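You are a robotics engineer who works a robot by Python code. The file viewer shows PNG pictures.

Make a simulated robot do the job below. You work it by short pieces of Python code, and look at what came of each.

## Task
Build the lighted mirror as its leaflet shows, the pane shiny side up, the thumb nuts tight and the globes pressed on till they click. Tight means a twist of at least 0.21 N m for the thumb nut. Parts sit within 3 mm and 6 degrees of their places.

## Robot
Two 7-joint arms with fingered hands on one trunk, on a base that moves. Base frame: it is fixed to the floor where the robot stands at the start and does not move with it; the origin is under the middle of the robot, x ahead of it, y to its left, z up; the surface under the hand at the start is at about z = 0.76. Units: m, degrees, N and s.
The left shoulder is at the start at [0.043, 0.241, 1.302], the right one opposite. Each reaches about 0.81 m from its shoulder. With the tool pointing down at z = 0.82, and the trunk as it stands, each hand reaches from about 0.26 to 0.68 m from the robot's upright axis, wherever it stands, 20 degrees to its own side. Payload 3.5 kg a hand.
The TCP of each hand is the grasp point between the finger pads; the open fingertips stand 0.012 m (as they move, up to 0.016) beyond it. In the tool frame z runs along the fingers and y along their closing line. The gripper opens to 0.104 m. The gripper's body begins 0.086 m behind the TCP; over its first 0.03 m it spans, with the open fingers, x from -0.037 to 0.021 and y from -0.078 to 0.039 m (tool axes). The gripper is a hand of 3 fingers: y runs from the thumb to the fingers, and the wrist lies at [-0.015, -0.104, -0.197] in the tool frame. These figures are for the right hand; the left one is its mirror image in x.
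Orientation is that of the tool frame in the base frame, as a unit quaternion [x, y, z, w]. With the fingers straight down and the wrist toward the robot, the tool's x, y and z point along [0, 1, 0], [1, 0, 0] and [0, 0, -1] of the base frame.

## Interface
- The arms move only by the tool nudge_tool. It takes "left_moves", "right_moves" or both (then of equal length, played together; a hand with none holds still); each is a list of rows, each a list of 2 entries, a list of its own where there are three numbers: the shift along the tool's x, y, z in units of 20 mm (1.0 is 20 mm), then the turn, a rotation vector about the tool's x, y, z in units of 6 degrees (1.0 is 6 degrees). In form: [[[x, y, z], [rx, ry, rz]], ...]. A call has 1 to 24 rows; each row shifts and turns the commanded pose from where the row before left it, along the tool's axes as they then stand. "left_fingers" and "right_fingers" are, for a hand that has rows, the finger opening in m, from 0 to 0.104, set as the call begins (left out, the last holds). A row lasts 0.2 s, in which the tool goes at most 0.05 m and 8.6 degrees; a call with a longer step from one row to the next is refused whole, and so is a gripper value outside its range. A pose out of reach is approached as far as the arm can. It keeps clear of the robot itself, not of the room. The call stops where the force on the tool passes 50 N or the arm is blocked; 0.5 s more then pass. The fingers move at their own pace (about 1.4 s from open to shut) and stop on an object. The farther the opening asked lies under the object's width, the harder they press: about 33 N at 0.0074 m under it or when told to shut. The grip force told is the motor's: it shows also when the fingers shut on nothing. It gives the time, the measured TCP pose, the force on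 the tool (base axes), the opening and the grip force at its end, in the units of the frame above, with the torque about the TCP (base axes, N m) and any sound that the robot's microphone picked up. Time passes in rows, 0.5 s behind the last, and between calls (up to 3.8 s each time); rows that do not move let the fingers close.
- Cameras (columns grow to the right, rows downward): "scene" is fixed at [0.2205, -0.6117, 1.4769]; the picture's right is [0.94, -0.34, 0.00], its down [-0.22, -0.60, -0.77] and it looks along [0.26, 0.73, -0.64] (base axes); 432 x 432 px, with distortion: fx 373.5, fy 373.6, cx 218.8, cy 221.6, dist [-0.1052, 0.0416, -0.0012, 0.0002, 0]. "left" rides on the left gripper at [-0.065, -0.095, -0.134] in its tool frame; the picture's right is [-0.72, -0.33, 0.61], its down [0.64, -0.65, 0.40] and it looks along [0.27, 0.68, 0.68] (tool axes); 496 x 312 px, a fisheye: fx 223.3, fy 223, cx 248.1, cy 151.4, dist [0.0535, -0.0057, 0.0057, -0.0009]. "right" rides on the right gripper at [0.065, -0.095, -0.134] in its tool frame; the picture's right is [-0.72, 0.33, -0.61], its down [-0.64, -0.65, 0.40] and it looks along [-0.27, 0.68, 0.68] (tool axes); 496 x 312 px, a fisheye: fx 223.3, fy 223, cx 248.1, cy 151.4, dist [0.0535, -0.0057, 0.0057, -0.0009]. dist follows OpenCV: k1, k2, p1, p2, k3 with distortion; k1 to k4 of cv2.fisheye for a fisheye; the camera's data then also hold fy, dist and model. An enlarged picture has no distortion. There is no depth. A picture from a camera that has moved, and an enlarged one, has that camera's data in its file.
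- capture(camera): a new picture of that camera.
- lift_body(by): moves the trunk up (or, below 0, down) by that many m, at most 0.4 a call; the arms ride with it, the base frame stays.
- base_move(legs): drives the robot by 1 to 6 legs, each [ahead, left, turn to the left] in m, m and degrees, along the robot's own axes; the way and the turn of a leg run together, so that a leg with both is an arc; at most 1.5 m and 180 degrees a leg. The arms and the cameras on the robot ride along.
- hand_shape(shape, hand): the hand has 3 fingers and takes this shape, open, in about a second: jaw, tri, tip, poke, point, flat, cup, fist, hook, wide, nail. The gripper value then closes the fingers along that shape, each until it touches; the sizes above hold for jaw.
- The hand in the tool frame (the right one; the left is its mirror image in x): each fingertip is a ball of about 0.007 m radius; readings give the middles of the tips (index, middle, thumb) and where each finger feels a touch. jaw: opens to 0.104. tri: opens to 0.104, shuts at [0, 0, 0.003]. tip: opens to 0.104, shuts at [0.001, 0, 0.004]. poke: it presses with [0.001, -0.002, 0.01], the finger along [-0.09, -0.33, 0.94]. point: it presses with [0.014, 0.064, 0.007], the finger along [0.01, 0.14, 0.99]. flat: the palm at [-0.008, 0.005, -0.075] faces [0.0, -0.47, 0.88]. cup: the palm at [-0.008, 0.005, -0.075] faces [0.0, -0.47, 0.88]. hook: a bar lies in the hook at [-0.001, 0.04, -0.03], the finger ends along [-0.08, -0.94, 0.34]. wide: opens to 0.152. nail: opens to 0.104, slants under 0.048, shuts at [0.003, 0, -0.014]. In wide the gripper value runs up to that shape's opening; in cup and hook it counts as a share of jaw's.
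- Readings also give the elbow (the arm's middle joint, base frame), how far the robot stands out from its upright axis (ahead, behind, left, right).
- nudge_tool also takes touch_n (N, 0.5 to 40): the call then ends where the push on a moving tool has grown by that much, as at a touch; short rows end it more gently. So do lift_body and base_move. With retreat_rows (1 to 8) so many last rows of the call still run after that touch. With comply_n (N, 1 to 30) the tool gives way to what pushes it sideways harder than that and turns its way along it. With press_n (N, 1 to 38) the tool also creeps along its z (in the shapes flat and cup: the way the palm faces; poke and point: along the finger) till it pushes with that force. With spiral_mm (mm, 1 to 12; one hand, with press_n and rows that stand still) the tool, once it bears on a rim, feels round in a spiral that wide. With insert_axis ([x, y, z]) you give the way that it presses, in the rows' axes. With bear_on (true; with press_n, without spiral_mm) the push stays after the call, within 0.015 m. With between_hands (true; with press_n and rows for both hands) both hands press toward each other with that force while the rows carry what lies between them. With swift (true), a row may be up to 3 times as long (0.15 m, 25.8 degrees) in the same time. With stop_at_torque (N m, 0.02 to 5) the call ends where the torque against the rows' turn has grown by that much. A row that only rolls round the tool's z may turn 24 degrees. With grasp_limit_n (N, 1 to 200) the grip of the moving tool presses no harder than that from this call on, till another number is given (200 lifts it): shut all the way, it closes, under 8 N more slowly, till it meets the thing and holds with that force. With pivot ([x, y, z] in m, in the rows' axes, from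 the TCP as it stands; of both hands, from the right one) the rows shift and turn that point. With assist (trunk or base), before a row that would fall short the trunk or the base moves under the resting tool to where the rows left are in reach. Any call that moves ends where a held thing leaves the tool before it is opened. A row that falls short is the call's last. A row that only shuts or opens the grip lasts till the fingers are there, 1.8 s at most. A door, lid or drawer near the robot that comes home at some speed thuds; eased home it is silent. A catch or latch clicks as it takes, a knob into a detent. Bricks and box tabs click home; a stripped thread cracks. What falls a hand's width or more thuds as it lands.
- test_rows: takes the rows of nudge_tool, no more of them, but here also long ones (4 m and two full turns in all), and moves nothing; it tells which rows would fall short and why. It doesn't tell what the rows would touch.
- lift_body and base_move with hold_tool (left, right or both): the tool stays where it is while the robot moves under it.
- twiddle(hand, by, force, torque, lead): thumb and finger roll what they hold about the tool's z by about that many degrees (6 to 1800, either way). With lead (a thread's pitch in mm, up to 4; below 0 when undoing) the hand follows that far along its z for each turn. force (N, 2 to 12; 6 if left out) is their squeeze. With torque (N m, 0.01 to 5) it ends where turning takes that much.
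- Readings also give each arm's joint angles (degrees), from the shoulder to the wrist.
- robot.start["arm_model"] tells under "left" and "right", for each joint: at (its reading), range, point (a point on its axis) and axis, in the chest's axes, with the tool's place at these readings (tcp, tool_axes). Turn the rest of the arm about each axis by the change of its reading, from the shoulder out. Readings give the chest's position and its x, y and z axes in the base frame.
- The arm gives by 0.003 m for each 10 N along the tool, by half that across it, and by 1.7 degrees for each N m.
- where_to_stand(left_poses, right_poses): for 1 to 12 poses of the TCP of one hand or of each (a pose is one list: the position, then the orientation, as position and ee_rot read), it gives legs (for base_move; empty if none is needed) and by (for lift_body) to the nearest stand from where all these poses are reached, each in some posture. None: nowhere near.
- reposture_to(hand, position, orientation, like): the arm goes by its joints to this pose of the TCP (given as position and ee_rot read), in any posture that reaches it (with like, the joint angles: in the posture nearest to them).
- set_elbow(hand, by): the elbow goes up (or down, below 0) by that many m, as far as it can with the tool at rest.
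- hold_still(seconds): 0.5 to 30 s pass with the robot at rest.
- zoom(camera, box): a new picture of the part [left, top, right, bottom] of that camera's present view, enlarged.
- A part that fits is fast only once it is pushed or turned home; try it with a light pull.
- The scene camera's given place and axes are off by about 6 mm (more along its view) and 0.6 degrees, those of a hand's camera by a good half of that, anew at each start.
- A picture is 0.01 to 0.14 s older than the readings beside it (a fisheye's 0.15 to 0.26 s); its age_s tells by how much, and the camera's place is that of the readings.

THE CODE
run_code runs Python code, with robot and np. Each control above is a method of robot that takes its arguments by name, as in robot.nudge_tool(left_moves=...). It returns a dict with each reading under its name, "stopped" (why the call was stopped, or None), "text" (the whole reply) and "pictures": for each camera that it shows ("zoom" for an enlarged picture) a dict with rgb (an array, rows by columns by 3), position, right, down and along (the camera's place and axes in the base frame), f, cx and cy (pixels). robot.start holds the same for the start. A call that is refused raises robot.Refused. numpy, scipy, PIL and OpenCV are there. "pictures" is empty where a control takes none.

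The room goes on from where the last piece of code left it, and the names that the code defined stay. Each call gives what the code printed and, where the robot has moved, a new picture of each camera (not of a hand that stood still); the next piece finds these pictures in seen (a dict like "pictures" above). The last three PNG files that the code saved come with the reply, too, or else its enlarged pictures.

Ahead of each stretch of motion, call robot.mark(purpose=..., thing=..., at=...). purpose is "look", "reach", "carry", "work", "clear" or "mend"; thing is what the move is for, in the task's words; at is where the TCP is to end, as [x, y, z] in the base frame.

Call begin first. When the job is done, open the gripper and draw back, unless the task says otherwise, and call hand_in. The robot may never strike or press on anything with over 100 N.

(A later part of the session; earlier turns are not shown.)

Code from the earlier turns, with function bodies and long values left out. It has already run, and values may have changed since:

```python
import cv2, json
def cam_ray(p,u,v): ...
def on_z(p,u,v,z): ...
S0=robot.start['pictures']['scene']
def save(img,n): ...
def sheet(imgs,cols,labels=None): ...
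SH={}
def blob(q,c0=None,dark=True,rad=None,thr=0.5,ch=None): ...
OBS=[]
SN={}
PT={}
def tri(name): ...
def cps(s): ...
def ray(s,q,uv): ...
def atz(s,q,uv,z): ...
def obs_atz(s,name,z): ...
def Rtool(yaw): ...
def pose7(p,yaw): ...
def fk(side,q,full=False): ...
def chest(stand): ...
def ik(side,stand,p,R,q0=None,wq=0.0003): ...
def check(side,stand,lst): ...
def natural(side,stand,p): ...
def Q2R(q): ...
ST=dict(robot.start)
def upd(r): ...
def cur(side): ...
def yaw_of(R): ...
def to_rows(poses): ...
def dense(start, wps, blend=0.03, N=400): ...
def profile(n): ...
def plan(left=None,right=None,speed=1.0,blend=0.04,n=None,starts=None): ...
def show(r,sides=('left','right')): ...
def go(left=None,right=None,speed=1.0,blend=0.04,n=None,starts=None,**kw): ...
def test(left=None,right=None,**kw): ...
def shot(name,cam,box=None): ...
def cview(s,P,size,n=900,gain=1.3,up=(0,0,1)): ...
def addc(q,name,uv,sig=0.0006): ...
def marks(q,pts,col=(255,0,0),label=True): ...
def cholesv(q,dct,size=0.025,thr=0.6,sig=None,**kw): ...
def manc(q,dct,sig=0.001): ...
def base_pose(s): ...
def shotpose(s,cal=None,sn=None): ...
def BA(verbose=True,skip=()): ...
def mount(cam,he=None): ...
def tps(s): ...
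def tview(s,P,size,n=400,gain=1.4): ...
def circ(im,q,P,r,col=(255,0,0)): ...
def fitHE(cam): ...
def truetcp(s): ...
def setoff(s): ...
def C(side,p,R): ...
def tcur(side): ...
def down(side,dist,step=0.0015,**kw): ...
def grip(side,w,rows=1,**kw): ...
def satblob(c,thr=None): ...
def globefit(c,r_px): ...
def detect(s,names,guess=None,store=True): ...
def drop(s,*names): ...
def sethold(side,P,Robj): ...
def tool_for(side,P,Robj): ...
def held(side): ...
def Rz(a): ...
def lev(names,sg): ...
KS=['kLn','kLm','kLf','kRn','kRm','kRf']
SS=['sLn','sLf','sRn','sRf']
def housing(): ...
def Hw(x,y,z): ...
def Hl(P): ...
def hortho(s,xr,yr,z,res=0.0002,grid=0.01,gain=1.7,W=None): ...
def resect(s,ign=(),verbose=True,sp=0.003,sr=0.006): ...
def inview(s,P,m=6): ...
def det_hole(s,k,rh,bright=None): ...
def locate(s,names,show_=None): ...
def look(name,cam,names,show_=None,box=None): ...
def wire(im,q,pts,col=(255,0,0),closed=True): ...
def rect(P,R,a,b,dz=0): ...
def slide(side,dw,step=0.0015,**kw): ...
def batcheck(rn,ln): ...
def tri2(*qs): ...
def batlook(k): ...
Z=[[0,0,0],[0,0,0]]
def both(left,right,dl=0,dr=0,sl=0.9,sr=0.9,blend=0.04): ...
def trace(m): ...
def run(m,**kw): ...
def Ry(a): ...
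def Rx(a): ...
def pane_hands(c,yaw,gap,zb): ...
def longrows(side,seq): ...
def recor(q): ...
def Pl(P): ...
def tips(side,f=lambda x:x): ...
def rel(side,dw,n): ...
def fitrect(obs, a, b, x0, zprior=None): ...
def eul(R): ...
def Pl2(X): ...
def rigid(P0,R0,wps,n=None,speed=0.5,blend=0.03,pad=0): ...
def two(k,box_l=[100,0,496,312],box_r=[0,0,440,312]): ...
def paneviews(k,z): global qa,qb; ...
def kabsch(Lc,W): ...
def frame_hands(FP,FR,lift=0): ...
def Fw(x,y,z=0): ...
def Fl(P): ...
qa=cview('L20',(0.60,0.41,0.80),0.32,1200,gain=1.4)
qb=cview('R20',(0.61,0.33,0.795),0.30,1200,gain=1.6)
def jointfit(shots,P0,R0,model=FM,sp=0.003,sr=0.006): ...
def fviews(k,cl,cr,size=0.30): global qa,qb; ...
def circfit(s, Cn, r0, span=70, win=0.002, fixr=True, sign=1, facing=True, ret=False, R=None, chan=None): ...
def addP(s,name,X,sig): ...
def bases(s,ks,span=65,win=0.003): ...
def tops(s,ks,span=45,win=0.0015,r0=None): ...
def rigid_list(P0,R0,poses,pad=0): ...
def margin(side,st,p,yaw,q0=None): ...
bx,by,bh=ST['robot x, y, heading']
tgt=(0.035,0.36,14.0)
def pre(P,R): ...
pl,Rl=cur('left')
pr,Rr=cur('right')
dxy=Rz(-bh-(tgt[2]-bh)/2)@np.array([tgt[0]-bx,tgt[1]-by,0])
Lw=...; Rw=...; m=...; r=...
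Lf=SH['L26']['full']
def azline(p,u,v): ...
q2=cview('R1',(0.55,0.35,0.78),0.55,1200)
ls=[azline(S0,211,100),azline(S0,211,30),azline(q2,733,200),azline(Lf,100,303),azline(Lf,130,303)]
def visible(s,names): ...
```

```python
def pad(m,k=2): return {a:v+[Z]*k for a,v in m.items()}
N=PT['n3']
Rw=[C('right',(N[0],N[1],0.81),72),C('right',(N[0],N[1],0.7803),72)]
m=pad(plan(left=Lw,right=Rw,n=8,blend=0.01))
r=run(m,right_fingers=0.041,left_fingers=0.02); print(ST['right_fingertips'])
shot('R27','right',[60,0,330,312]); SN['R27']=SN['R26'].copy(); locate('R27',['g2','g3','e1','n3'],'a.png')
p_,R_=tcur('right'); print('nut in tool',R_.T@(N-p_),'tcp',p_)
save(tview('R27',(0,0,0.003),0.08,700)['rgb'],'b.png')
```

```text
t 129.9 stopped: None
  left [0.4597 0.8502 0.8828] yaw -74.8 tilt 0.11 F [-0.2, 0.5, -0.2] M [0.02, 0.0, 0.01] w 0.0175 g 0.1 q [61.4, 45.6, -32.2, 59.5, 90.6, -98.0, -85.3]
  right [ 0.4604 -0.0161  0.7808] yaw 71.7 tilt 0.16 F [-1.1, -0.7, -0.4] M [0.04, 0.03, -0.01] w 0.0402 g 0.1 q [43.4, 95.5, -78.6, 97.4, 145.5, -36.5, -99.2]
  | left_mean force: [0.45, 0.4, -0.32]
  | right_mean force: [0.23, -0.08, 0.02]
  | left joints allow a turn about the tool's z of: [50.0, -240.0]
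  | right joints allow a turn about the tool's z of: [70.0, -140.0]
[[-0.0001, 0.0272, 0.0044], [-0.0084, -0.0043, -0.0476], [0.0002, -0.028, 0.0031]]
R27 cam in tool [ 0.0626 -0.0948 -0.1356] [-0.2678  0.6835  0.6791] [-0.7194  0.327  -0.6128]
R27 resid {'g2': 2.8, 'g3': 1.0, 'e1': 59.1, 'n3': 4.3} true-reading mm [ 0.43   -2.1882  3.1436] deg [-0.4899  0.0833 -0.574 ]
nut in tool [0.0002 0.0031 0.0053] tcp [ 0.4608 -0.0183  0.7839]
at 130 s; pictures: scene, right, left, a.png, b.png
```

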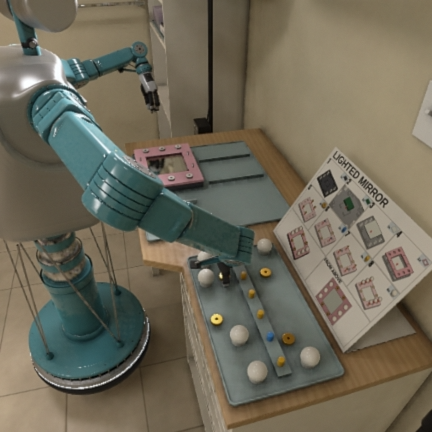

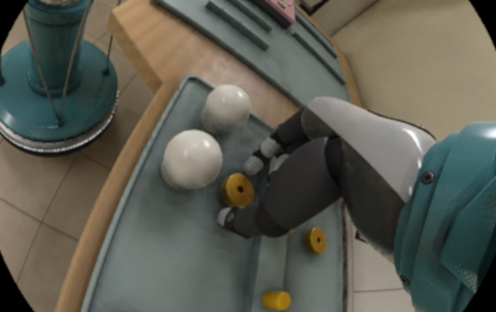

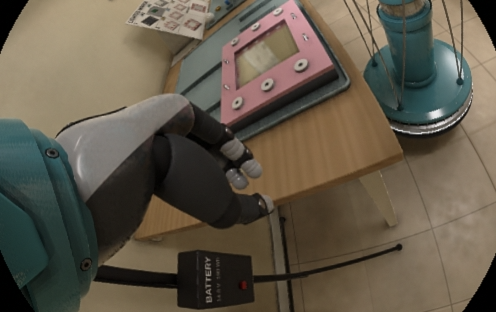

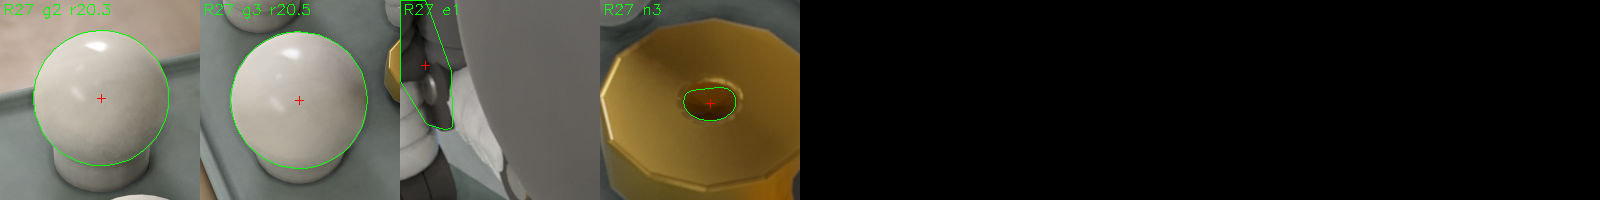

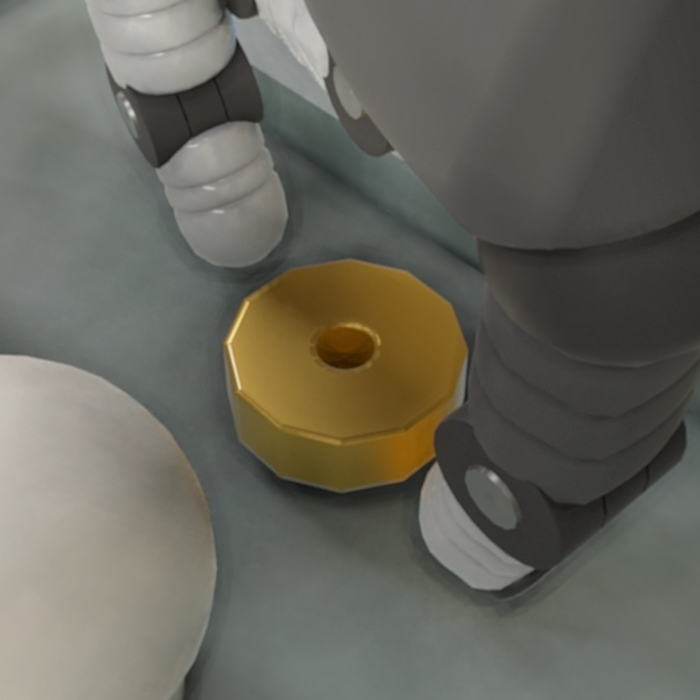

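```python
def nutsil(c):
    g=cv2.GaussianBlur(c['rgb'].astype(np.float32),(0,0),1.0); n=g.shape[0]
    b=((g[...,0]-g[...,2])/(g.max(-1)+15)>0.24).astype(np.uint8); b=cv2.morphologyEx(b,cv2.MORPH_CLOSE,np.ones((5,5),np.uint8))
    nl,lab,st_,cen=cv2.connectedComponentsWithStats(b)
    if nl<2: return None,None
    i=1+int(np.argmax([st_[i,4]/(1+(np.hypot(*(cen[i]-n/2))/(n/5))**2) for i in range(1,nl)]))
    cs,_=cv2.findContours((lab==i).astype(np.uint8),cv2.RETR_EXTERNAL,cv2.CHAIN_APPROX_NONE); h=cv2.convexHull(max(cs,key=len)); M=cv2.moments(h)
    if M['m00']<10: return None,None
    return (M['m10']/M['m00'],M['m01']/M['m00']),h
def cyl_area(r,h_,c,scale):
    ce=abs(c['along'][2]); return (np.pi*r*r*ce+2*r*h_*np.sqrt(1-ce*ce))*scale**2
def det(s,k):
    P=PT[k]; t=np.linalg.norm(P-shotpose(s)[0]); info=''
    if k[0]=='k': ok,c,uv,h,sg=det_hole(s,k,0.0041); return ok,c,uv,h,sg,info
    if k[0]=='e':
        c=cview(s,P,0.04,200); uv,h=satblob(c); ok=False
        if uv is not None:
            ar=cv2.contourArea(h)/cyl_area(0.0069,0.0165,c,5000); w=(h[:,0,0].max()-h[:,0,0].min())/5.; ok=0.88<ar<1.1 and 13<w<15.2; info='%.2f %.1f'%(ar,w)
        return ok,c,uv,h,max(0.0003,0.00025/t),info
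    if k[0]=='N':
        c=cview(s,P,0.05,200); uv,h=nutsil(c); ok=False
        if uv is not None:
            ar=cv2.contourArea(h)/cyl_area(0.0138,0.0112,c,4000); ok=0.92<ar<1.08; info='%.2f'%ar
        return ok,c,uv,h,max(0.0003,0.00025/t),info
    if k[0]=='g':
        c=cview(s,P,0.06,200); uv,R_,err=globefit(c,200*0.02/0.06); ok=19.3<R_*0.3<20.7 and err<0.35; info='r%.1f %.2f'%(R_*0.3,err)
        h=np.int32([[uv[0]+R_*np.cos(a_),uv[1]+R_*np.sin(a_)] for a_ in np.linspace(0,6.28,60)]).reshape(-1,1,2)
        return ok,c,uv,h,max(0.0003,0.0002/t),info
def locate(s,names,show_=None,verbose=True):
    I=[];Lb=[]
    for it in range(2):
        I=[];Lb=[]
        for k in names:
            if k not in PT or not inview(s,PT[k]): continue
            ok,c,uv,h,sg,info=det(s,k)
            if ok: addc(c,k,uv,sg)
            else: drop(s,k)
            im=c['rgb'].copy()
            if h is not None: cv2.polylines(im,[h],True,(0,255,0) if ok else (255,0,0),1)
            I.append(im); Lb.append(k+' '+info)
        resect(s,verbose=verbose and it==1)
    if show_ and I: save(sheet(I,8,Lb),show_)
    return I,Lb
for i in range(1,5): PT['N%d'%i]=PT['n%d'%i]-[0,0,0.0058]
TRAY=['g%d'%i for i in range(1,7)]+['e%d'%i for i in range(1,7)]+['N%d'%i for i in range(1,5)]
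drop('R27','e1','n3'); SN['R27']=SN['R26'].copy(); locate('R27',TRAY,'a.png')
p_,R_=tcur('right'); print('nut in tool',R_.T@(N-p_),'tcp',p_)
```

```text
R27 resid {'g2': 0.4, 'g3': 0.5, 'e3': 0.5, 'N3': 2.2} true-reading mm [ 1.3435 -0.111   0.7357] deg [-0.1993  0.2667  0.0623]
nut in tool [0.0004 0.0008 0.0029] tcp [ 0.4617 -0.0162  0.7815]
at 130 s; pictures: a.png
```

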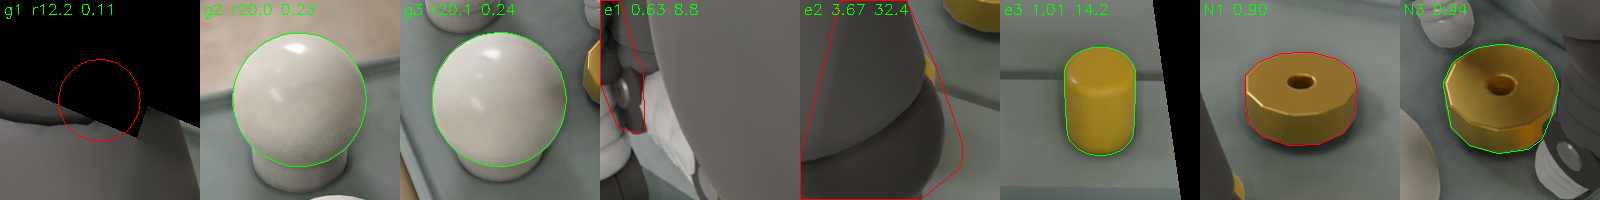

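```python
for i in range(1,5): PT['N%d'%i]=PT['n%d'%i]-[0,0,0.0047]
r=run({'right_moves':[Z]*2},press_n=2); print(tcur('right')[0])
r=run({'right_moves':[Z]*2},right_fingers=0.0,grasp_limit_n=10,press_n=2); print(tcur('right')[0],ST['right_fingertips'])
shot('R28','right',[60,0,330,312]); SN['R28']=SN['R27'].copy(); locate('R28',['g2','g3','e3'])
save(tview('R28',(0,0,0.003),0.06,700)['rgb'],'b.png')
```

```text
t 130.7 stopped: None
  right [ 0.4605 -0.0151  0.7792] yaw 71.7 tilt 0.11 F [1.0, 0.5, 0.3] M [0.02, 0.0, -0.03] w 0.0402 g 0.1 q [43.3, 95.3, -78.8, 97.1, 145.7, -36.3, -99.5]
  | left_mean force: [-0.05, -0.02, 0.16]
  | right_mean force: [0.29, -0.34, -0.29]
  | right joints allow a turn about the tool's z of: [60.0, -140.0]
[ 0.4618 -0.0152  0.7799]
t 133.1 stopped: None
  right [ 0.4605 -0.0152  0.7781] yaw 71.7 tilt 0.11 F [-0.1, -0.5, 2.5] M [0.04, 0.02, 0.02] w 0.0248 g 10.5 q [43.3, 95.1, -78.8, 97.0, 145.8, -36.3, -99.7]
  | left_mean force: [-0.02, -0.04, 0.15]
  | right_mean force: [0.19, 0.27, 3.22]
  | right_touch: [[-0.0007, 0.0139, 0.0041], -, [0.0015, -0.0142, 0.0035]]
  | right joints allow a turn about the tool's z of: [60.0, -140.0]
[ 0.4618 -0.0153  0.7788] [[0.0, 0.0192, 0.0035], [-0.0089, -0.0026, -0.0577], [0.0002, -0.0174, 0.0027]]
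R28 cam in tool [ 0.0622 -0.0956 -0.1375] [-0.2662  0.6856  0.6775] [-0.7204  0.3255 -0.6124]
R28 resid {'g2': 0.1, 'g3': 0.1, 'e3': 0.1} true-reading mm [ 1.2901 -0.6167  0.7008] deg [-0.054   0.2019  0.0471]
at 133 s; pictures: scene, right, b.png
```

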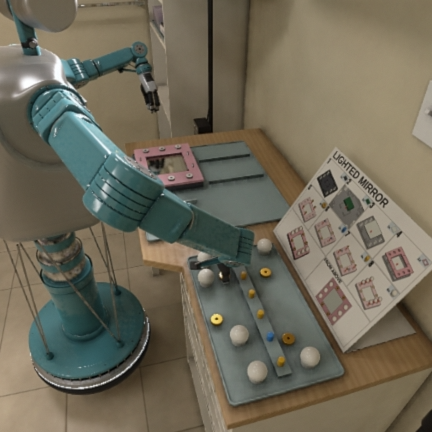

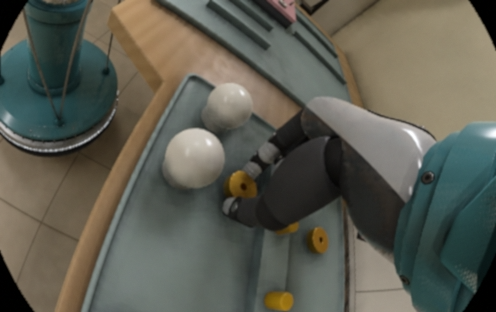

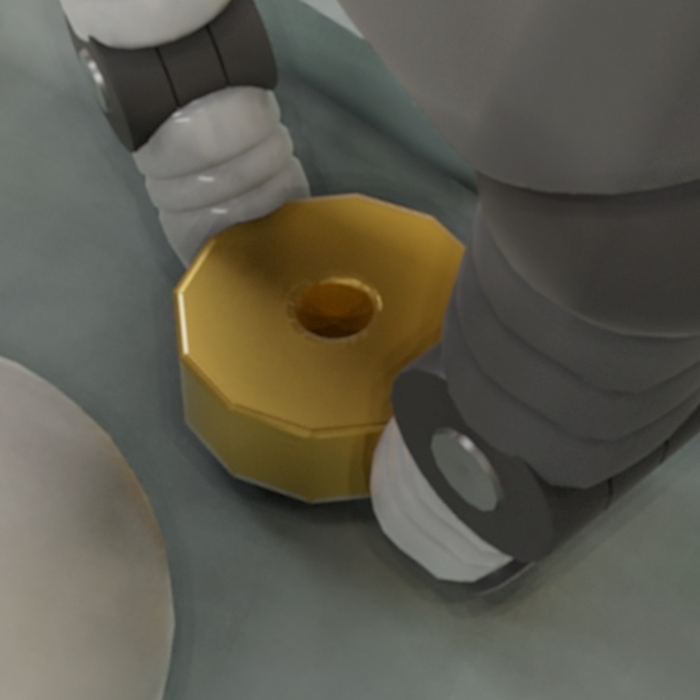

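```python
def inhand_nut(s,ztop=None,show_=None):
    # hole centre of the held nut, in the tool frame
    p_,R_=truetcp(s); zt=(p_[2]-0.7786) if ztop is None else ztop
    q=tview(s,(0,0,zt),0.025,200); uv,h=blob(q,thr=0.6,ch=(0.2,0.8,0))
    dd=cam_ray(q,uv[0],uv[1]); X=q['position']+dd*(zt+0.0004-q['position'][2])/dd[2]; X[2]=zt
    im=q['rgb'].copy(); cv2.polylines(im,[h],True,(0,255,0),1)
    return X,im
X,im=inhand_nut('R28'); print(X)
qq=tview('R28',(0,0,0.003),0.06,700); dd=cam_ray(qq,335,308); print(qq['position']+dd*(X[2]-qq['position'][2])/dd[2])
NUT=X.copy()
def carry(P,yaw,off,zc=0.855,mid=None,speed=0.95,lift=0.05,**kw):
    # bring the held thing's point (tool offset off) to P
    R=Rtool(yaw); pT=np.array(P)-R@off; p0,R0=cur('right'); y0=yaw_of(R0)
    pc,Rc=C('right',pT,R)
    w=[((p0[0],p0[1],max(zc,p0[2]+lift)),R0)]
    if mid is not None: w.append(((mid[0],mid[1],zc+0.005),Rtool(mid[2])))
    w+=[((pc[0],pc[1],max(zc,pc[2]+0.02)),Rc),(pc,Rc)]
    m=pad(plan(right=w,speed=speed,blend=0.035)); return m
robot.mark(purpose='carry',thing='thumb nut',at=[0.357,0.503,0.821])
m=carry(PT['sRn']+[0,0,0.015],80,NUT,mid=(0.46,0.24,70)); print(len(m['right_moves'])); t=robot.test_rows(**m)['text']; print(t); print(trace(m)['right_moves'])
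```

```text
[0.0002 0.0021 0.0002]
[-0.0002  0.0026  0.0002]
18
every row is in reach
right fingertips at the last pose, as now bent (base frame): [[0.356, 0.519, 0.822], [0.361, 0.496, 0.883], [0.349, 0.483, 0.822]]
[[ 0.4605 -0.0152  0.7977]
 [ 0.4605 -0.0132  0.8344]
 [ 0.4604  0.0208  0.8557]
 [ 0.4603  0.0643  0.8566]
 [ 0.4603  0.1078  0.8574]
 [ 0.4602  0.1513  0.8583]
 [ 0.4601  0.1948  0.8591]
 [ 0.457   0.238   0.8597]
 [ 0.4441  0.2795  0.8592]
 [ 0.4279  0.3198  0.8585]
 [ 0.4116  0.3601  0.8577]
 [ 0.3954  0.4005  0.8569]
 [ 0.3791  0.4408  0.8562]
 [ 0.3629  0.4811  0.8547]
 [ 0.3548  0.5012  0.8383]
 [ 0.3548  0.5012  0.8253]
 [ 0.3548  0.5012  0.8253]
 [ 0.3548  0.5012  0.8253]]
at 133 s; pictures: scene
```

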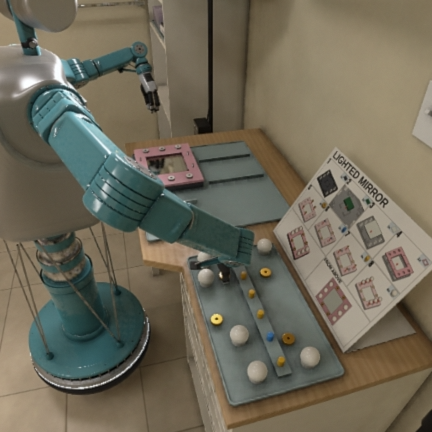

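```python
r=run(m); print(ST['right_fingertips'])
shot('L29','left',[180,0,400,150]); locate('L29',KS,None); 
shot('R29','right',[60,0,330,312]); locate('R29',KS,'c.png')
def duo(ln,rn,P,size=0.07,n=700,pts=None):
    global qa,qb
    qa=cview(ln,P,size,n,gain=1.4); qb=cview(rn,P,size,n,gain=1.4)
    pts=pts or {}
    save(sheet([marks(qa,pts,label=False),marks(qb,pts,label=False)],2),'a.png')
p_,R_=tcur('right'); Xn=p_+R_@NUT; print('nut top',Hl(Xn)-Hl(PT['sRn']))
duo('L29','R29',PT['sRn']+[0,0,0.008],pts={'s':PT['sRn'],'n':Xn})
save(marks(cview('L29',Hw(0,0,0.80),0.30,1000,gain=1.4),{k:PT[k] for k in KS+SS}),'b.png')
```

```text
t 137.1 stopped: None
  right [0.3522 0.5004 0.8242] yaw 80.4 tilt 0.26 F [-0.4, 0.0, -0.4] M [0.02, -0.02, 0.0] w 0.0231 g 4.9 q [47.9, 17.6, -71.1, 119.1, 34.1, -74.7, 17.6]
  | left_mean force: [-0.09, 0.02, 0.07]
  | right_mean force: [-0.08, 0.04, -0.54]
  | right_touch: [[-0.0008, 0.0144, 0.0039], -, [0.0016, -0.0134, 0.0025]]
  | right joints allow a turn about the tool's z of: [70.0, -200.0]
[[0.0, 0.0192, 0.0035], [-0.0085, -0.0032, -0.0573], [-0.0003, -0.0187, 0.0033]]
L29 cam in tool [-0.0655 -0.0966 -0.1333] [0.2699 0.6834 0.6783] [-0.7189 -0.3256  0.6141]
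L29 resid {'kLn': 0.1, 'kLm': 0.2, 'kLf': 0.2, 'kRm': 0.4, 'kRf': 0.3} true-reading mm [0.8825 2.0103 0.5803] deg [ 0.194  -0.087   0.0613]
R29 cam in tool [ 0.0626 -0.0943 -0.1349] [-0.2682  0.6844  0.678 ] [-0.719   0.3263 -0.6137]
R29 resid {'kLn': 0.0, 'kRn': 0.3, 'kRm': 1.1, 'kRf': 0.8} true-reading mm [ 1.6294 -0.0376  1.5413] deg [-0.066   0.0903 -0.3848]
nut top [-0.0022 -0.0004  0.0147]
at 137 s; pictures: scene, right, c.png, a.png, b.png
```

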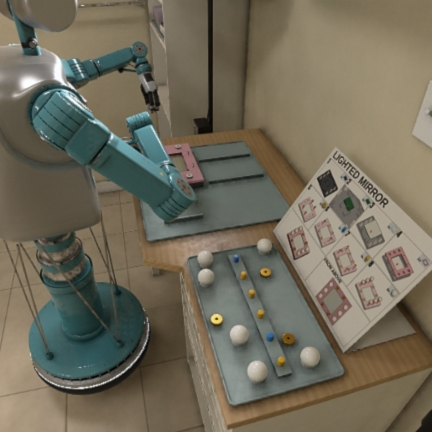

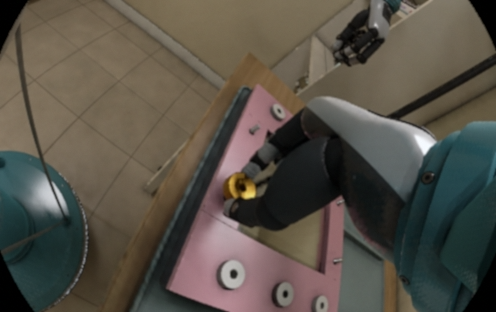

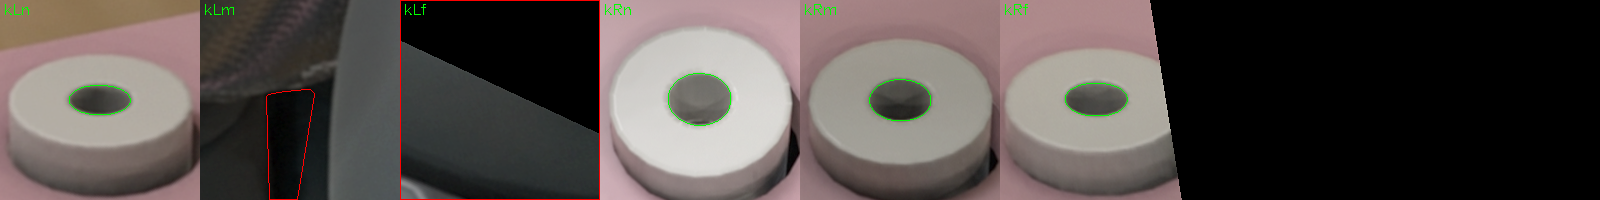

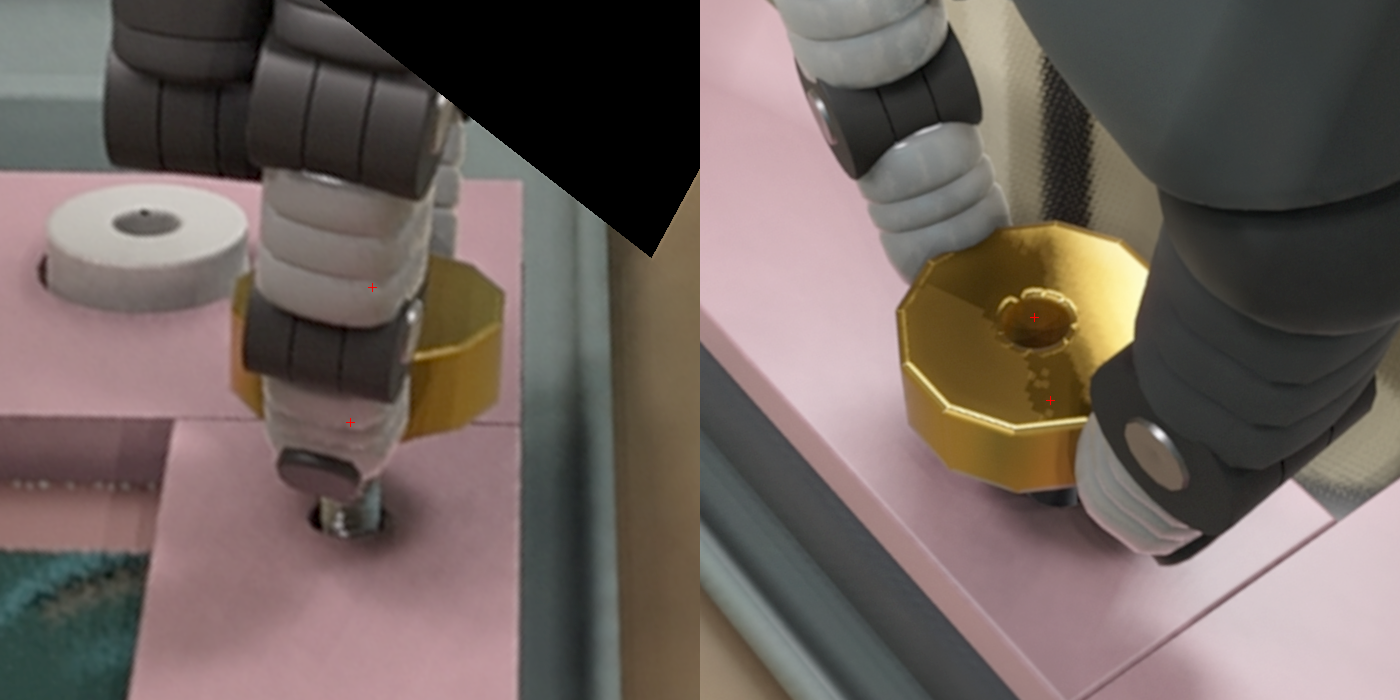

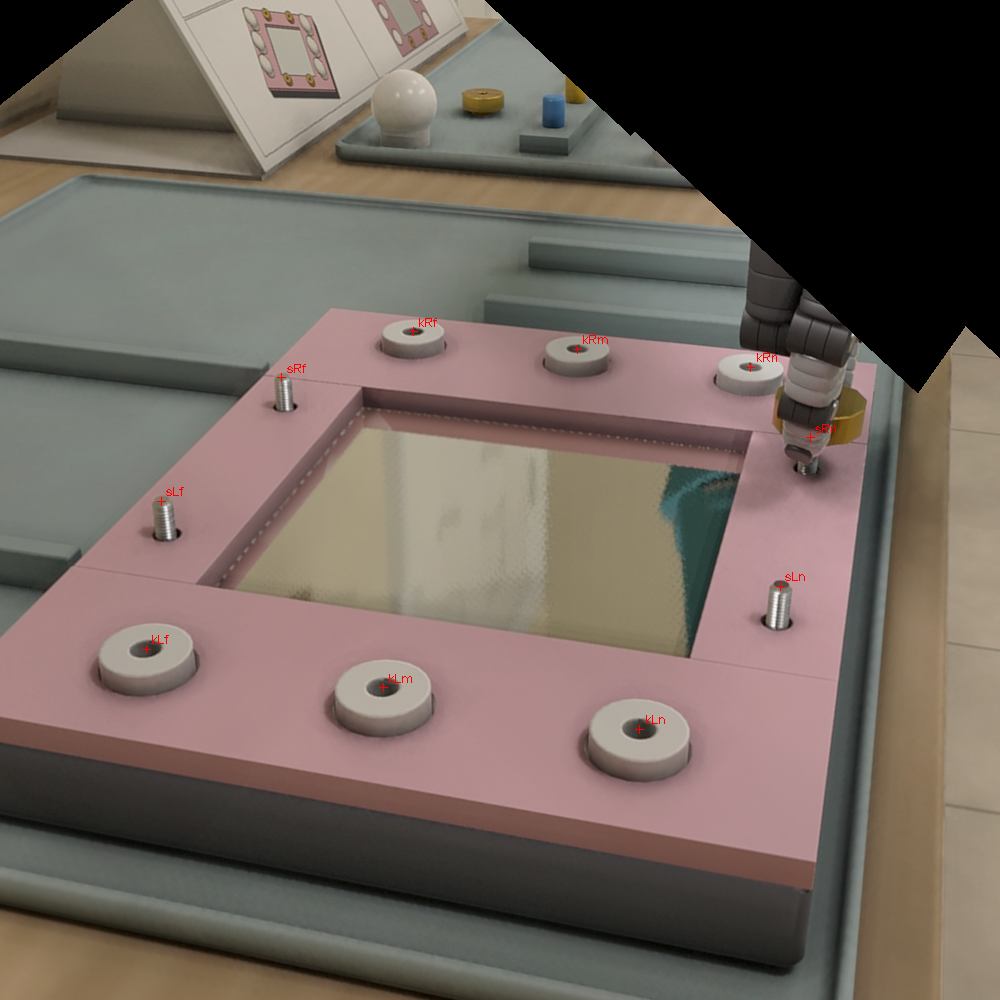

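```python
Xn,er=tri2((qa,(367.5,303)),(qb,(337,321))); print(Hl(Xn)-Hl(PT['sRn']),er,'in tool',R_.T@(Xn-p_))
dv=PT['sRn']-Xn; dv[2]=-0.001
robot.mark(purpose='work',thing='thumb nut',at=[0.355,0.501,0.809])
r=run({'right_moves':rel('right',dv,2)+[Z]})
z0=cur('right')[0][2]
r=run({'right_moves':[Z]*5},press_n=3); print('sank',z0-cur('right')[0][2])
shot('L30','left',[200,0,360,110]); SN['L30']=SN['L29'].copy(); locate('L30',KS)
shot('R30','right',[60,0,330,312]); SN['R30']=SN['R29'].copy(); locate('R30',KS)
duo('L30','R30',PT['sRn']+[0,0,0.004],pts={'s':PT['sRn']})
```

```text
[-0.0017  0.0001  0.0132] 0.000154154263284088 in tool [-0.0003  0.0027  0.0017]
t 137.8 stopped: None
  right [0.3542 0.5012 0.8245] yaw 80.4 tilt 0.26 F [0.7, 0.1, -0.4] M [-0.03, 0.02, 0.0] w 0.0231 g 4.7 q [48.0, 17.6, -71.0, 118.9, 34.3, -74.6, 17.5]
  | right_touch: [[-0.0011, 0.0143, 0.0036], -, [0.0009, -0.0128, 0.0022]]
  | right joints allow a turn about the tool's z of: [70.0, -200.0]
t 139.2 stopped: None
  right [0.3541 0.5003 0.8168] yaw 80.4 tilt 0.26 F [0.2, 0.9, -0.2] M [-0.02, -0.01, 0.01] w 0.0231 g 4.4 q [47.4, 17.8, -71.4, 118.2, 33.7, -73.5, 17.1]
  | left_mean force: [0.17, 0.12, 0.04]
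  | right_mean force: [0.08, -0.09, -0.47]
  | right_touch: [[-0.001, 0.0143, 0.0034], -, [0.0011, -0.0131, 0.003]]
  | right joints allow a turn about the tool's z of: [70.0, -200.0]
sank 0.00770000000000004
L30 cam in tool [-0.0655 -0.0966 -0.1333] [0.2698 0.6834 0.6784] [-0.719  -0.3257  0.614 ]
L30 resid {'kLn': 0.2, 'kLm': 0.3, 'kLf': 0.2, 'kRm': 0.5, 'kRf': 0.3} true-reading mm [1.0095 1.8108 0.8504] deg [0.244  0.0055 0.0504]
R30 cam in tool [ 0.0648 -0.0944 -0.1365] [-0.2669  0.6847  0.6782] [-0.7192  0.3269 -0.6131]
R30 resid {'kLn': 0.1, 'kRn': 0.6, 'kRm': 0.5} true-reading mm [1.0943 0.0236 2.1877] deg [-0.0566 -0.0137  0.1102]
at 139 s; pictures: scene, right, a.png
```

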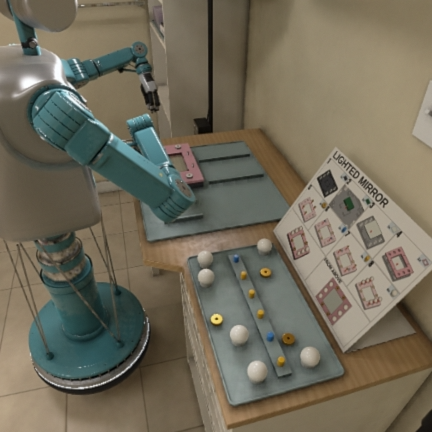

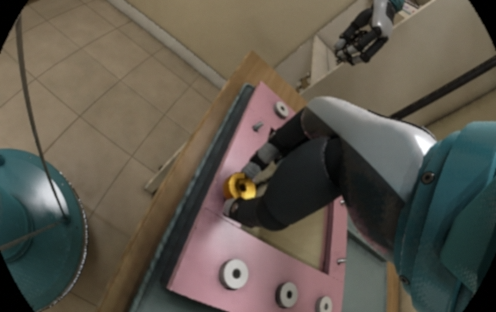

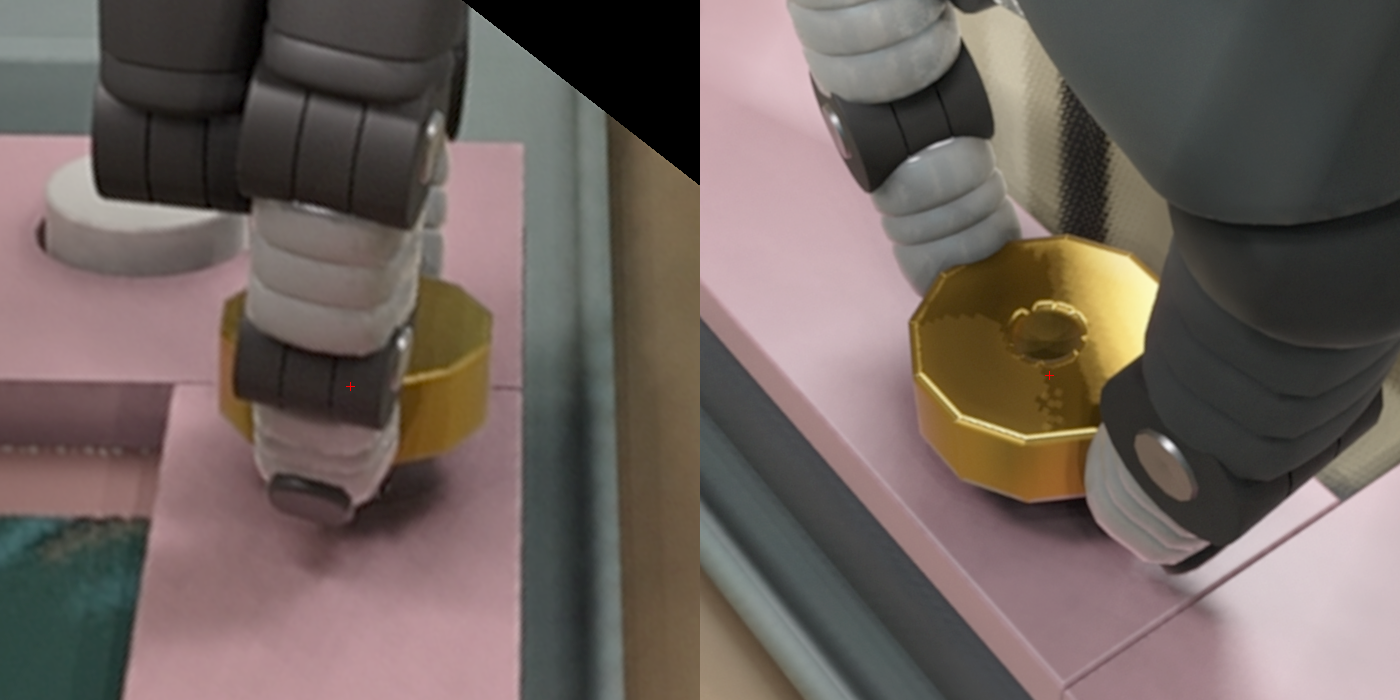

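```python
r=run({'right_moves':[Z]*5},press_n=3); p_,R_=tcur('right'); NUT=np.array([-0.0003,0.0027,0.0017]); print('nut top',(Hl(p_+R_@NUT)-Hl(PT['sRn']))*1000)
```

```text
t 140.7 stopped: None
  right [0.3543 0.5019 0.814 ] yaw 80.5 tilt 0.26 F [0.4, -1.4, 3.3] M [-0.01, 0.0, 0.03] w 0.024 g 9.9 q [47.2, 17.9, -71.5, 117.9, 33.6, -73.0, 16.8]
  | left_mean force: [0.01, 0.08, 0.0]
  | right_mean force: [0.57, -0.24, 1.93]
  | right_touch: [[0.0006, 0.0146, 0.0026], -, [0.0015, -0.0128, 0.0027]]
  | right joints allow a turn about the tool's z of: [70.0, -200.0]
nut top [-0.2589  1.7791  3.6948]
at 141 s; pictures: scene
```

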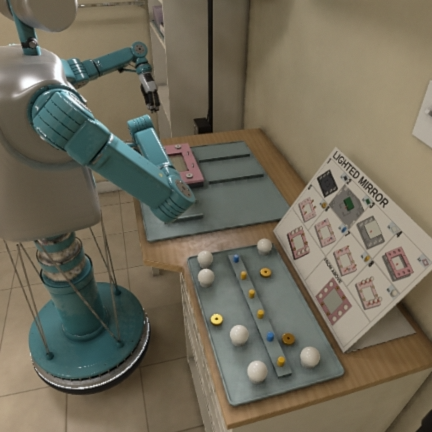

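```python
def nutlook(k,stud,size=0.06):
    shot('L%d'%k,'left',[200,0,360,130]); SN['L%d'%k]=SN['L29'].copy(); locate('L%d'%k,KS,verbose=False)
    shot('R%d'%k,'right',[60,0,330,312]); locate('R%d'%k,KS)
    duo('L%d'%k,'R%d'%k,PT[stud]+[0,0,-0.002],size,pts={'s':PT[stud],'f':PT[stud]*[1,1,0]+[0,0,0.7987]})
r=upd(robot.twiddle(hand='right',by=720,force=8,torque=0.26,lead=1.0)); print(r['text'])
nutlook(31,'sRn')
```

```text
time_s: 176.7
left_position: [0.4596, 0.8504, 0.8826]
left_ee_rot: [0.991, 0.132, 0.0, -0.001]
left_force: [-0.3, 0.0, -0.3]
left_moment: [0.0, 0.0, -0.01]
left_grip_width: 0.018
left_gripper_force: 0.0
left_shape: jaw
left_fingertips: [[-0.0062, 0.0177, 0.0036], [0.0109, 0.0168, 0.0039], [-0.0007, -0.017, 0.0026]]
left_joint angles: [61.3, 45.6, -32.2, 59.5, 90.6, -98.0, -85.4]
left_elbow: [0.188, 0.857, 1.0505]
right_position: [0.3547, 0.5019, 0.8126]
right_ee_rot: [0.084, 0.996, 0.001, 0.002]
right_force: [0.5, 0.2, -0.5]
right_moment: [-0.03, -0.04, 0.01]
right_grip_width: 0.0288
right_gripper_force: 0.1
right_shape: tip
right_fingertips: [[0.0097, 0.0214, 0.0038], [-0.0093, -0.0028, -0.0505], [-0.008, -0.0204, 0.0022]]
right_joint angles: [47.0, 17.9, -71.7, 117.6, 33.3, -72.7, 16.8]
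right_elbow: [0.369, 0.125, 0.942]
trunk travel left (down, up): [-0.266, 0.488]
robot x, y, heading: [0.0331, 0.3579, 13.7]
stands out: [0.581, 0.24, 0.535, 0.37]
chest position: [0.0896, 0.3717, 1.1721]
chest axes: [[0.9589, 0.237, -0.1563], [-0.2399, 0.9708, 0.0], [0.1517, 0.0375, 0.9877]]
fingers rolled: 723.0
strokes: 18
L31 cam in tool [-0.0655 -0.0965 -0.1333] [0.2698 0.6834 0.6784] [-0.719  -0.3257  0.614 ]
R31 cam in tool [ 0.0638 -0.0964 -0.1361] [-0.2676  0.6845  0.6781] [-0.7199  0.3257 -0.6129]
R31 resid {'kLn': 5.5, 'kLm': 14.4, 'kRn': 0.8, 'kRm': 2.1} true-reading mm [ 0.8206 -1.3689  0.8631] deg [-0.0304 -0.1275 -0.2149]
at 177 s; pictures: scene, right, a.png
```

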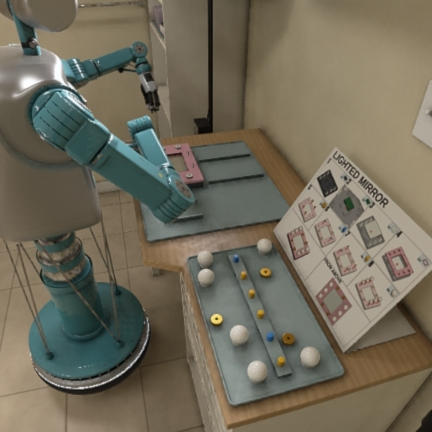

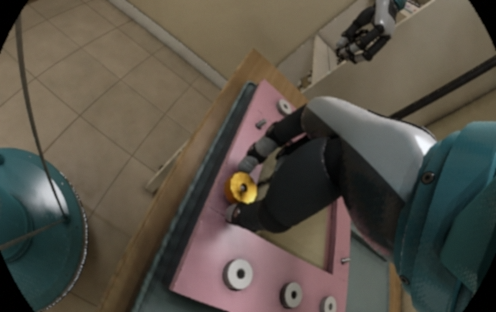

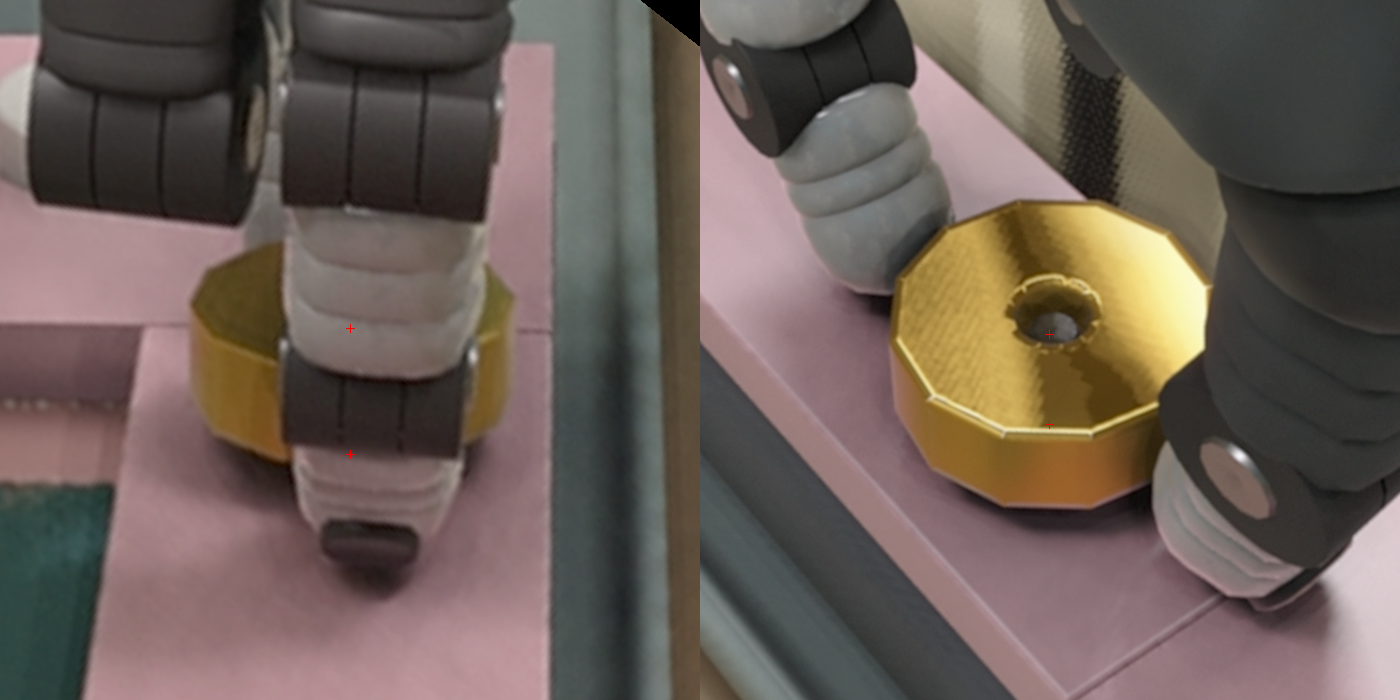

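```python
_resect=resect
def resect(s,ign=(),verbose=True,**kw):
    # drop landmarks that disagree with the rest
    for it in range(4):
        _resect(s,ign,False,**kw)
        ob=[o for o in OBS if o[0]==s and o[1] in PT and o[1] not in ign]
        if len(ob)<3: break
        o_,R_=shotpose(s); e_=[]
        for o in ob:
            q=R_.T@(PT[o[1]]-o_); dd=np.linalg.norm(q); e_.append(np.linalg.norm(np.cross(q/dd,o[2]))/np.hypot(o[3],0.00012/dd))
        if max(e_)<3: break
        drop(s,ob[int(np.argmax(e_))][1])
    if verbose: _resect(s,ign,True,**kw)
def tw(**kw):
    r=upd(robot.twiddle(hand='right',**kw)); show(r,['right']); print('  tips',ST['right_fingertips']); return r
r=tw(by=1800,force=8,torque=0.26,lead=0.9)
nutlook(32,'sRn')
```

```text
t 241.5 stopped: None
  right [0.3481 0.4908 0.8108] yaw 28.0 tilt 1.39 F [0.2, 0.2, -0.2] M [-0.02, -0.02, 0.0] w 0.0789 g 0.1 q [26.0, 2.4, -68.4, 119.0, -14.7, -101.6, 50.3]
  | left_mean force: [0.01, 0.03, 0.03]
  | right_mean force: [-0.08, -0.28, 2.41]
  | fingers rolled: 540.0
  | strokes: 14
  tips [[0.0005, 0.0457, 0.0043], [-0.0087, -0.0039, -0.047], [-0.0009, -0.0476, 0.003]]
L32 cam in tool [-0.0654 -0.0966 -0.1333] [0.2699 0.6834 0.6784] [-0.7189 -0.3257  0.6141]
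R32 cam in tool [ 0.0646 -0.0928 -0.1346] [-0.2675  0.6836  0.6791] [-0.7199  0.3267 -0.6124]
R32 resid {'kLn': 0.1, 'kLm': 0.0, 'kLf': 0.0} true-reading mm [ 1.3039  2.3347 -0.6328] deg [ 0.0449  0.1997 -0.0391]
at 242 s; pictures: scene, right, a.png
```

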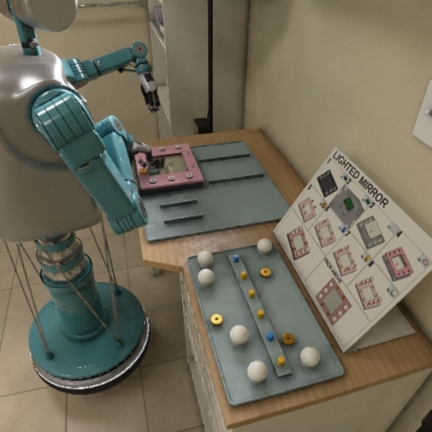

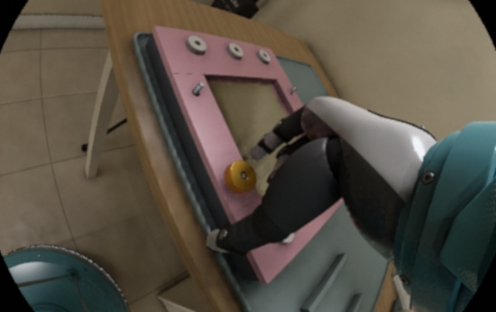

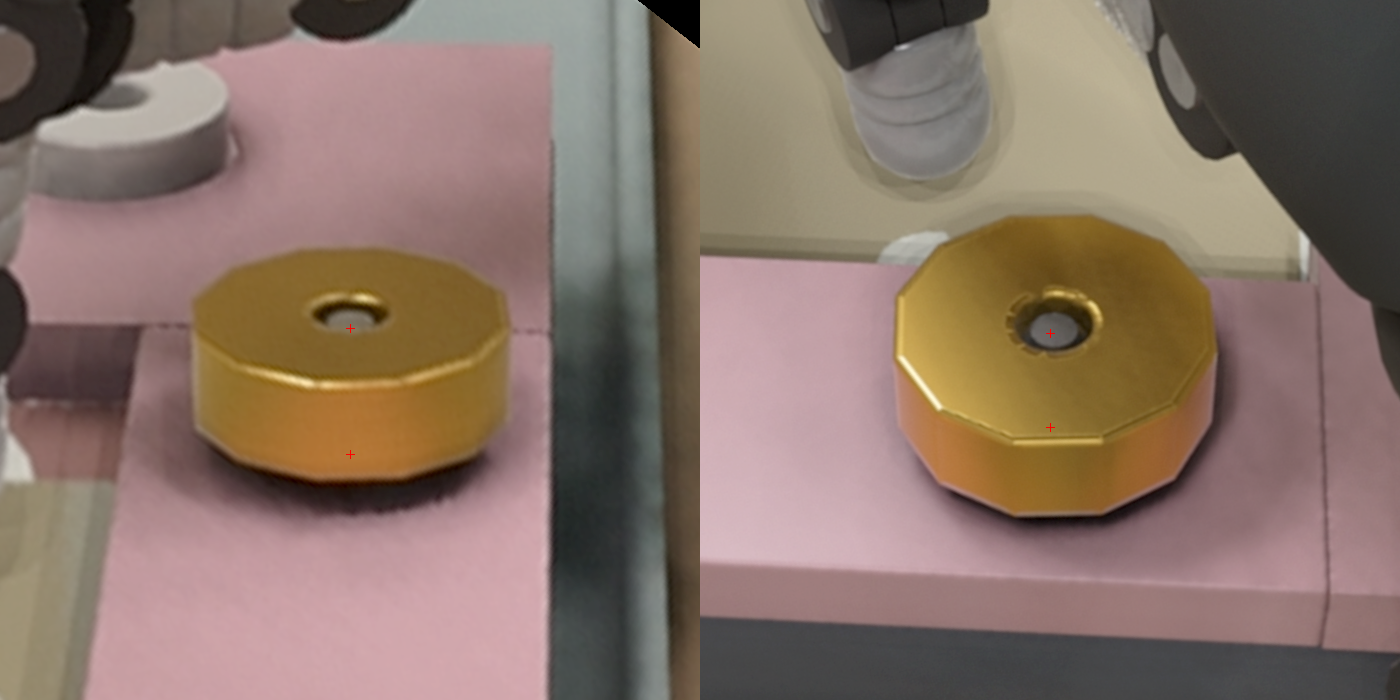

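```python
print(r['text']); print([k for k in r])
Xn,er=tri2((qa,(350,311)),(qb,(354,322))); print((Hl(Xn)-Hl(PT['sRn']))*1000,er)
p_,R_=tcur('right'); print(R_.T@(Xn-p_))
save(marks(cview('L32',Hw(0,0,0.80),0.30,1000,gain=1.4),{k:PT[k] for k in KS+SS}),'b.png')
print(SN['L32']*1000,SN['L29']*1000)
```

```text
time_s: 241.5
left_position: [0.4596, 0.8504, 0.8827]
left_ee_rot: [0.991, 0.132, 0.0, -0.001]
left_force: [0.2, 0.1, -0.1]
left_mean force: [0.01, 0.03, 0.03]
left_moment: [0.02, 0.03, 0.01]
left_grip_width: 0.018
left_gripper_force: 0.0
left_shape: jaw
left_fingertips: [[-0.0062, 0.0177, 0.0036], [0.0109, 0.0168, 0.0039], [-0.0007, -0.017, 0.0026]]
left_joint angles: [61.3, 45.6, -32.2, 59.5, 90.6, -98.0, -85.4]
left_elbow: [0.188, 0.857, 1.0505]
right_position: [0.3481, 0.4908, 0.8108]
right_ee_rot: [0.515, 0.857, -0.002, 0.012]
right_force: [0.2, 0.2, -0.2]
right_mean force: [-0.08, -0.28, 2.41]
right_moment: [-0.02, -0.02, 0.0]
right_grip_width: 0.0789
right_gripper_force: 0.1
right_shape: tip
right_fingertips: [[0.0005, 0.0457, 0.0043], [-0.0087, -0.0039, -0.047], [-0.0009, -0.0476, 0.003]]
right_joint angles: [26.0, 2.4, -68.4, 119.0, -14.7, -101.6, 50.3]
right_elbow: [0.2566, 0.1804, 0.8827]
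trunk travel left (down, up): [-0.266, 0.488]
robot x, y, heading: [0.0331, 0.3579, 13.7]
stands out: [0.581, 0.24, 0.535, 0.304]
chest position: [0.0896, 0.3717, 1.1721]
chest axes: [[0.9589, 0.237, -0.1563], [-0.2399, 0.9708, 0.0], [0.1517, 0.0375, 0.9877]]
fingers rolled: 540.0
strokes: 14
['stopped', 'text', 'time_s', 'left_position', 'left_ee_rot', 'left_force', 'left_mean force', 'left_moment', 'left_grip_width', 'left_gripper_force', 'left_shape', 'left_fingertips', 'left_joint angles', 'left_elbow', 'right_position', 'right_ee_rot', 'right_force', 'right_mean force', 'right_moment', 'right_grip_width', 'right_gripper_force', 'right_shape', 'right_fingertips', 'right_joint angles', 'right_elbow', 'trunk travel left (down, up)', 'robot x, y, heading', 'stands out', 'chest position', 'chest axes', 'fingers rolled', 'strokes', 'pictures']
[-0.0375 -0.3876  1.4623] 1.3042593090869712e-05
[ 0.0049  0.0103 -0.0021]
[-2.0013  2.7912  0.1515 -2.182   0.3143  0.7278] [-1.5298  3.1264  0.0166 -1.5224 -0.7262  1.3684]
at 242 s; pictures: b.png
```

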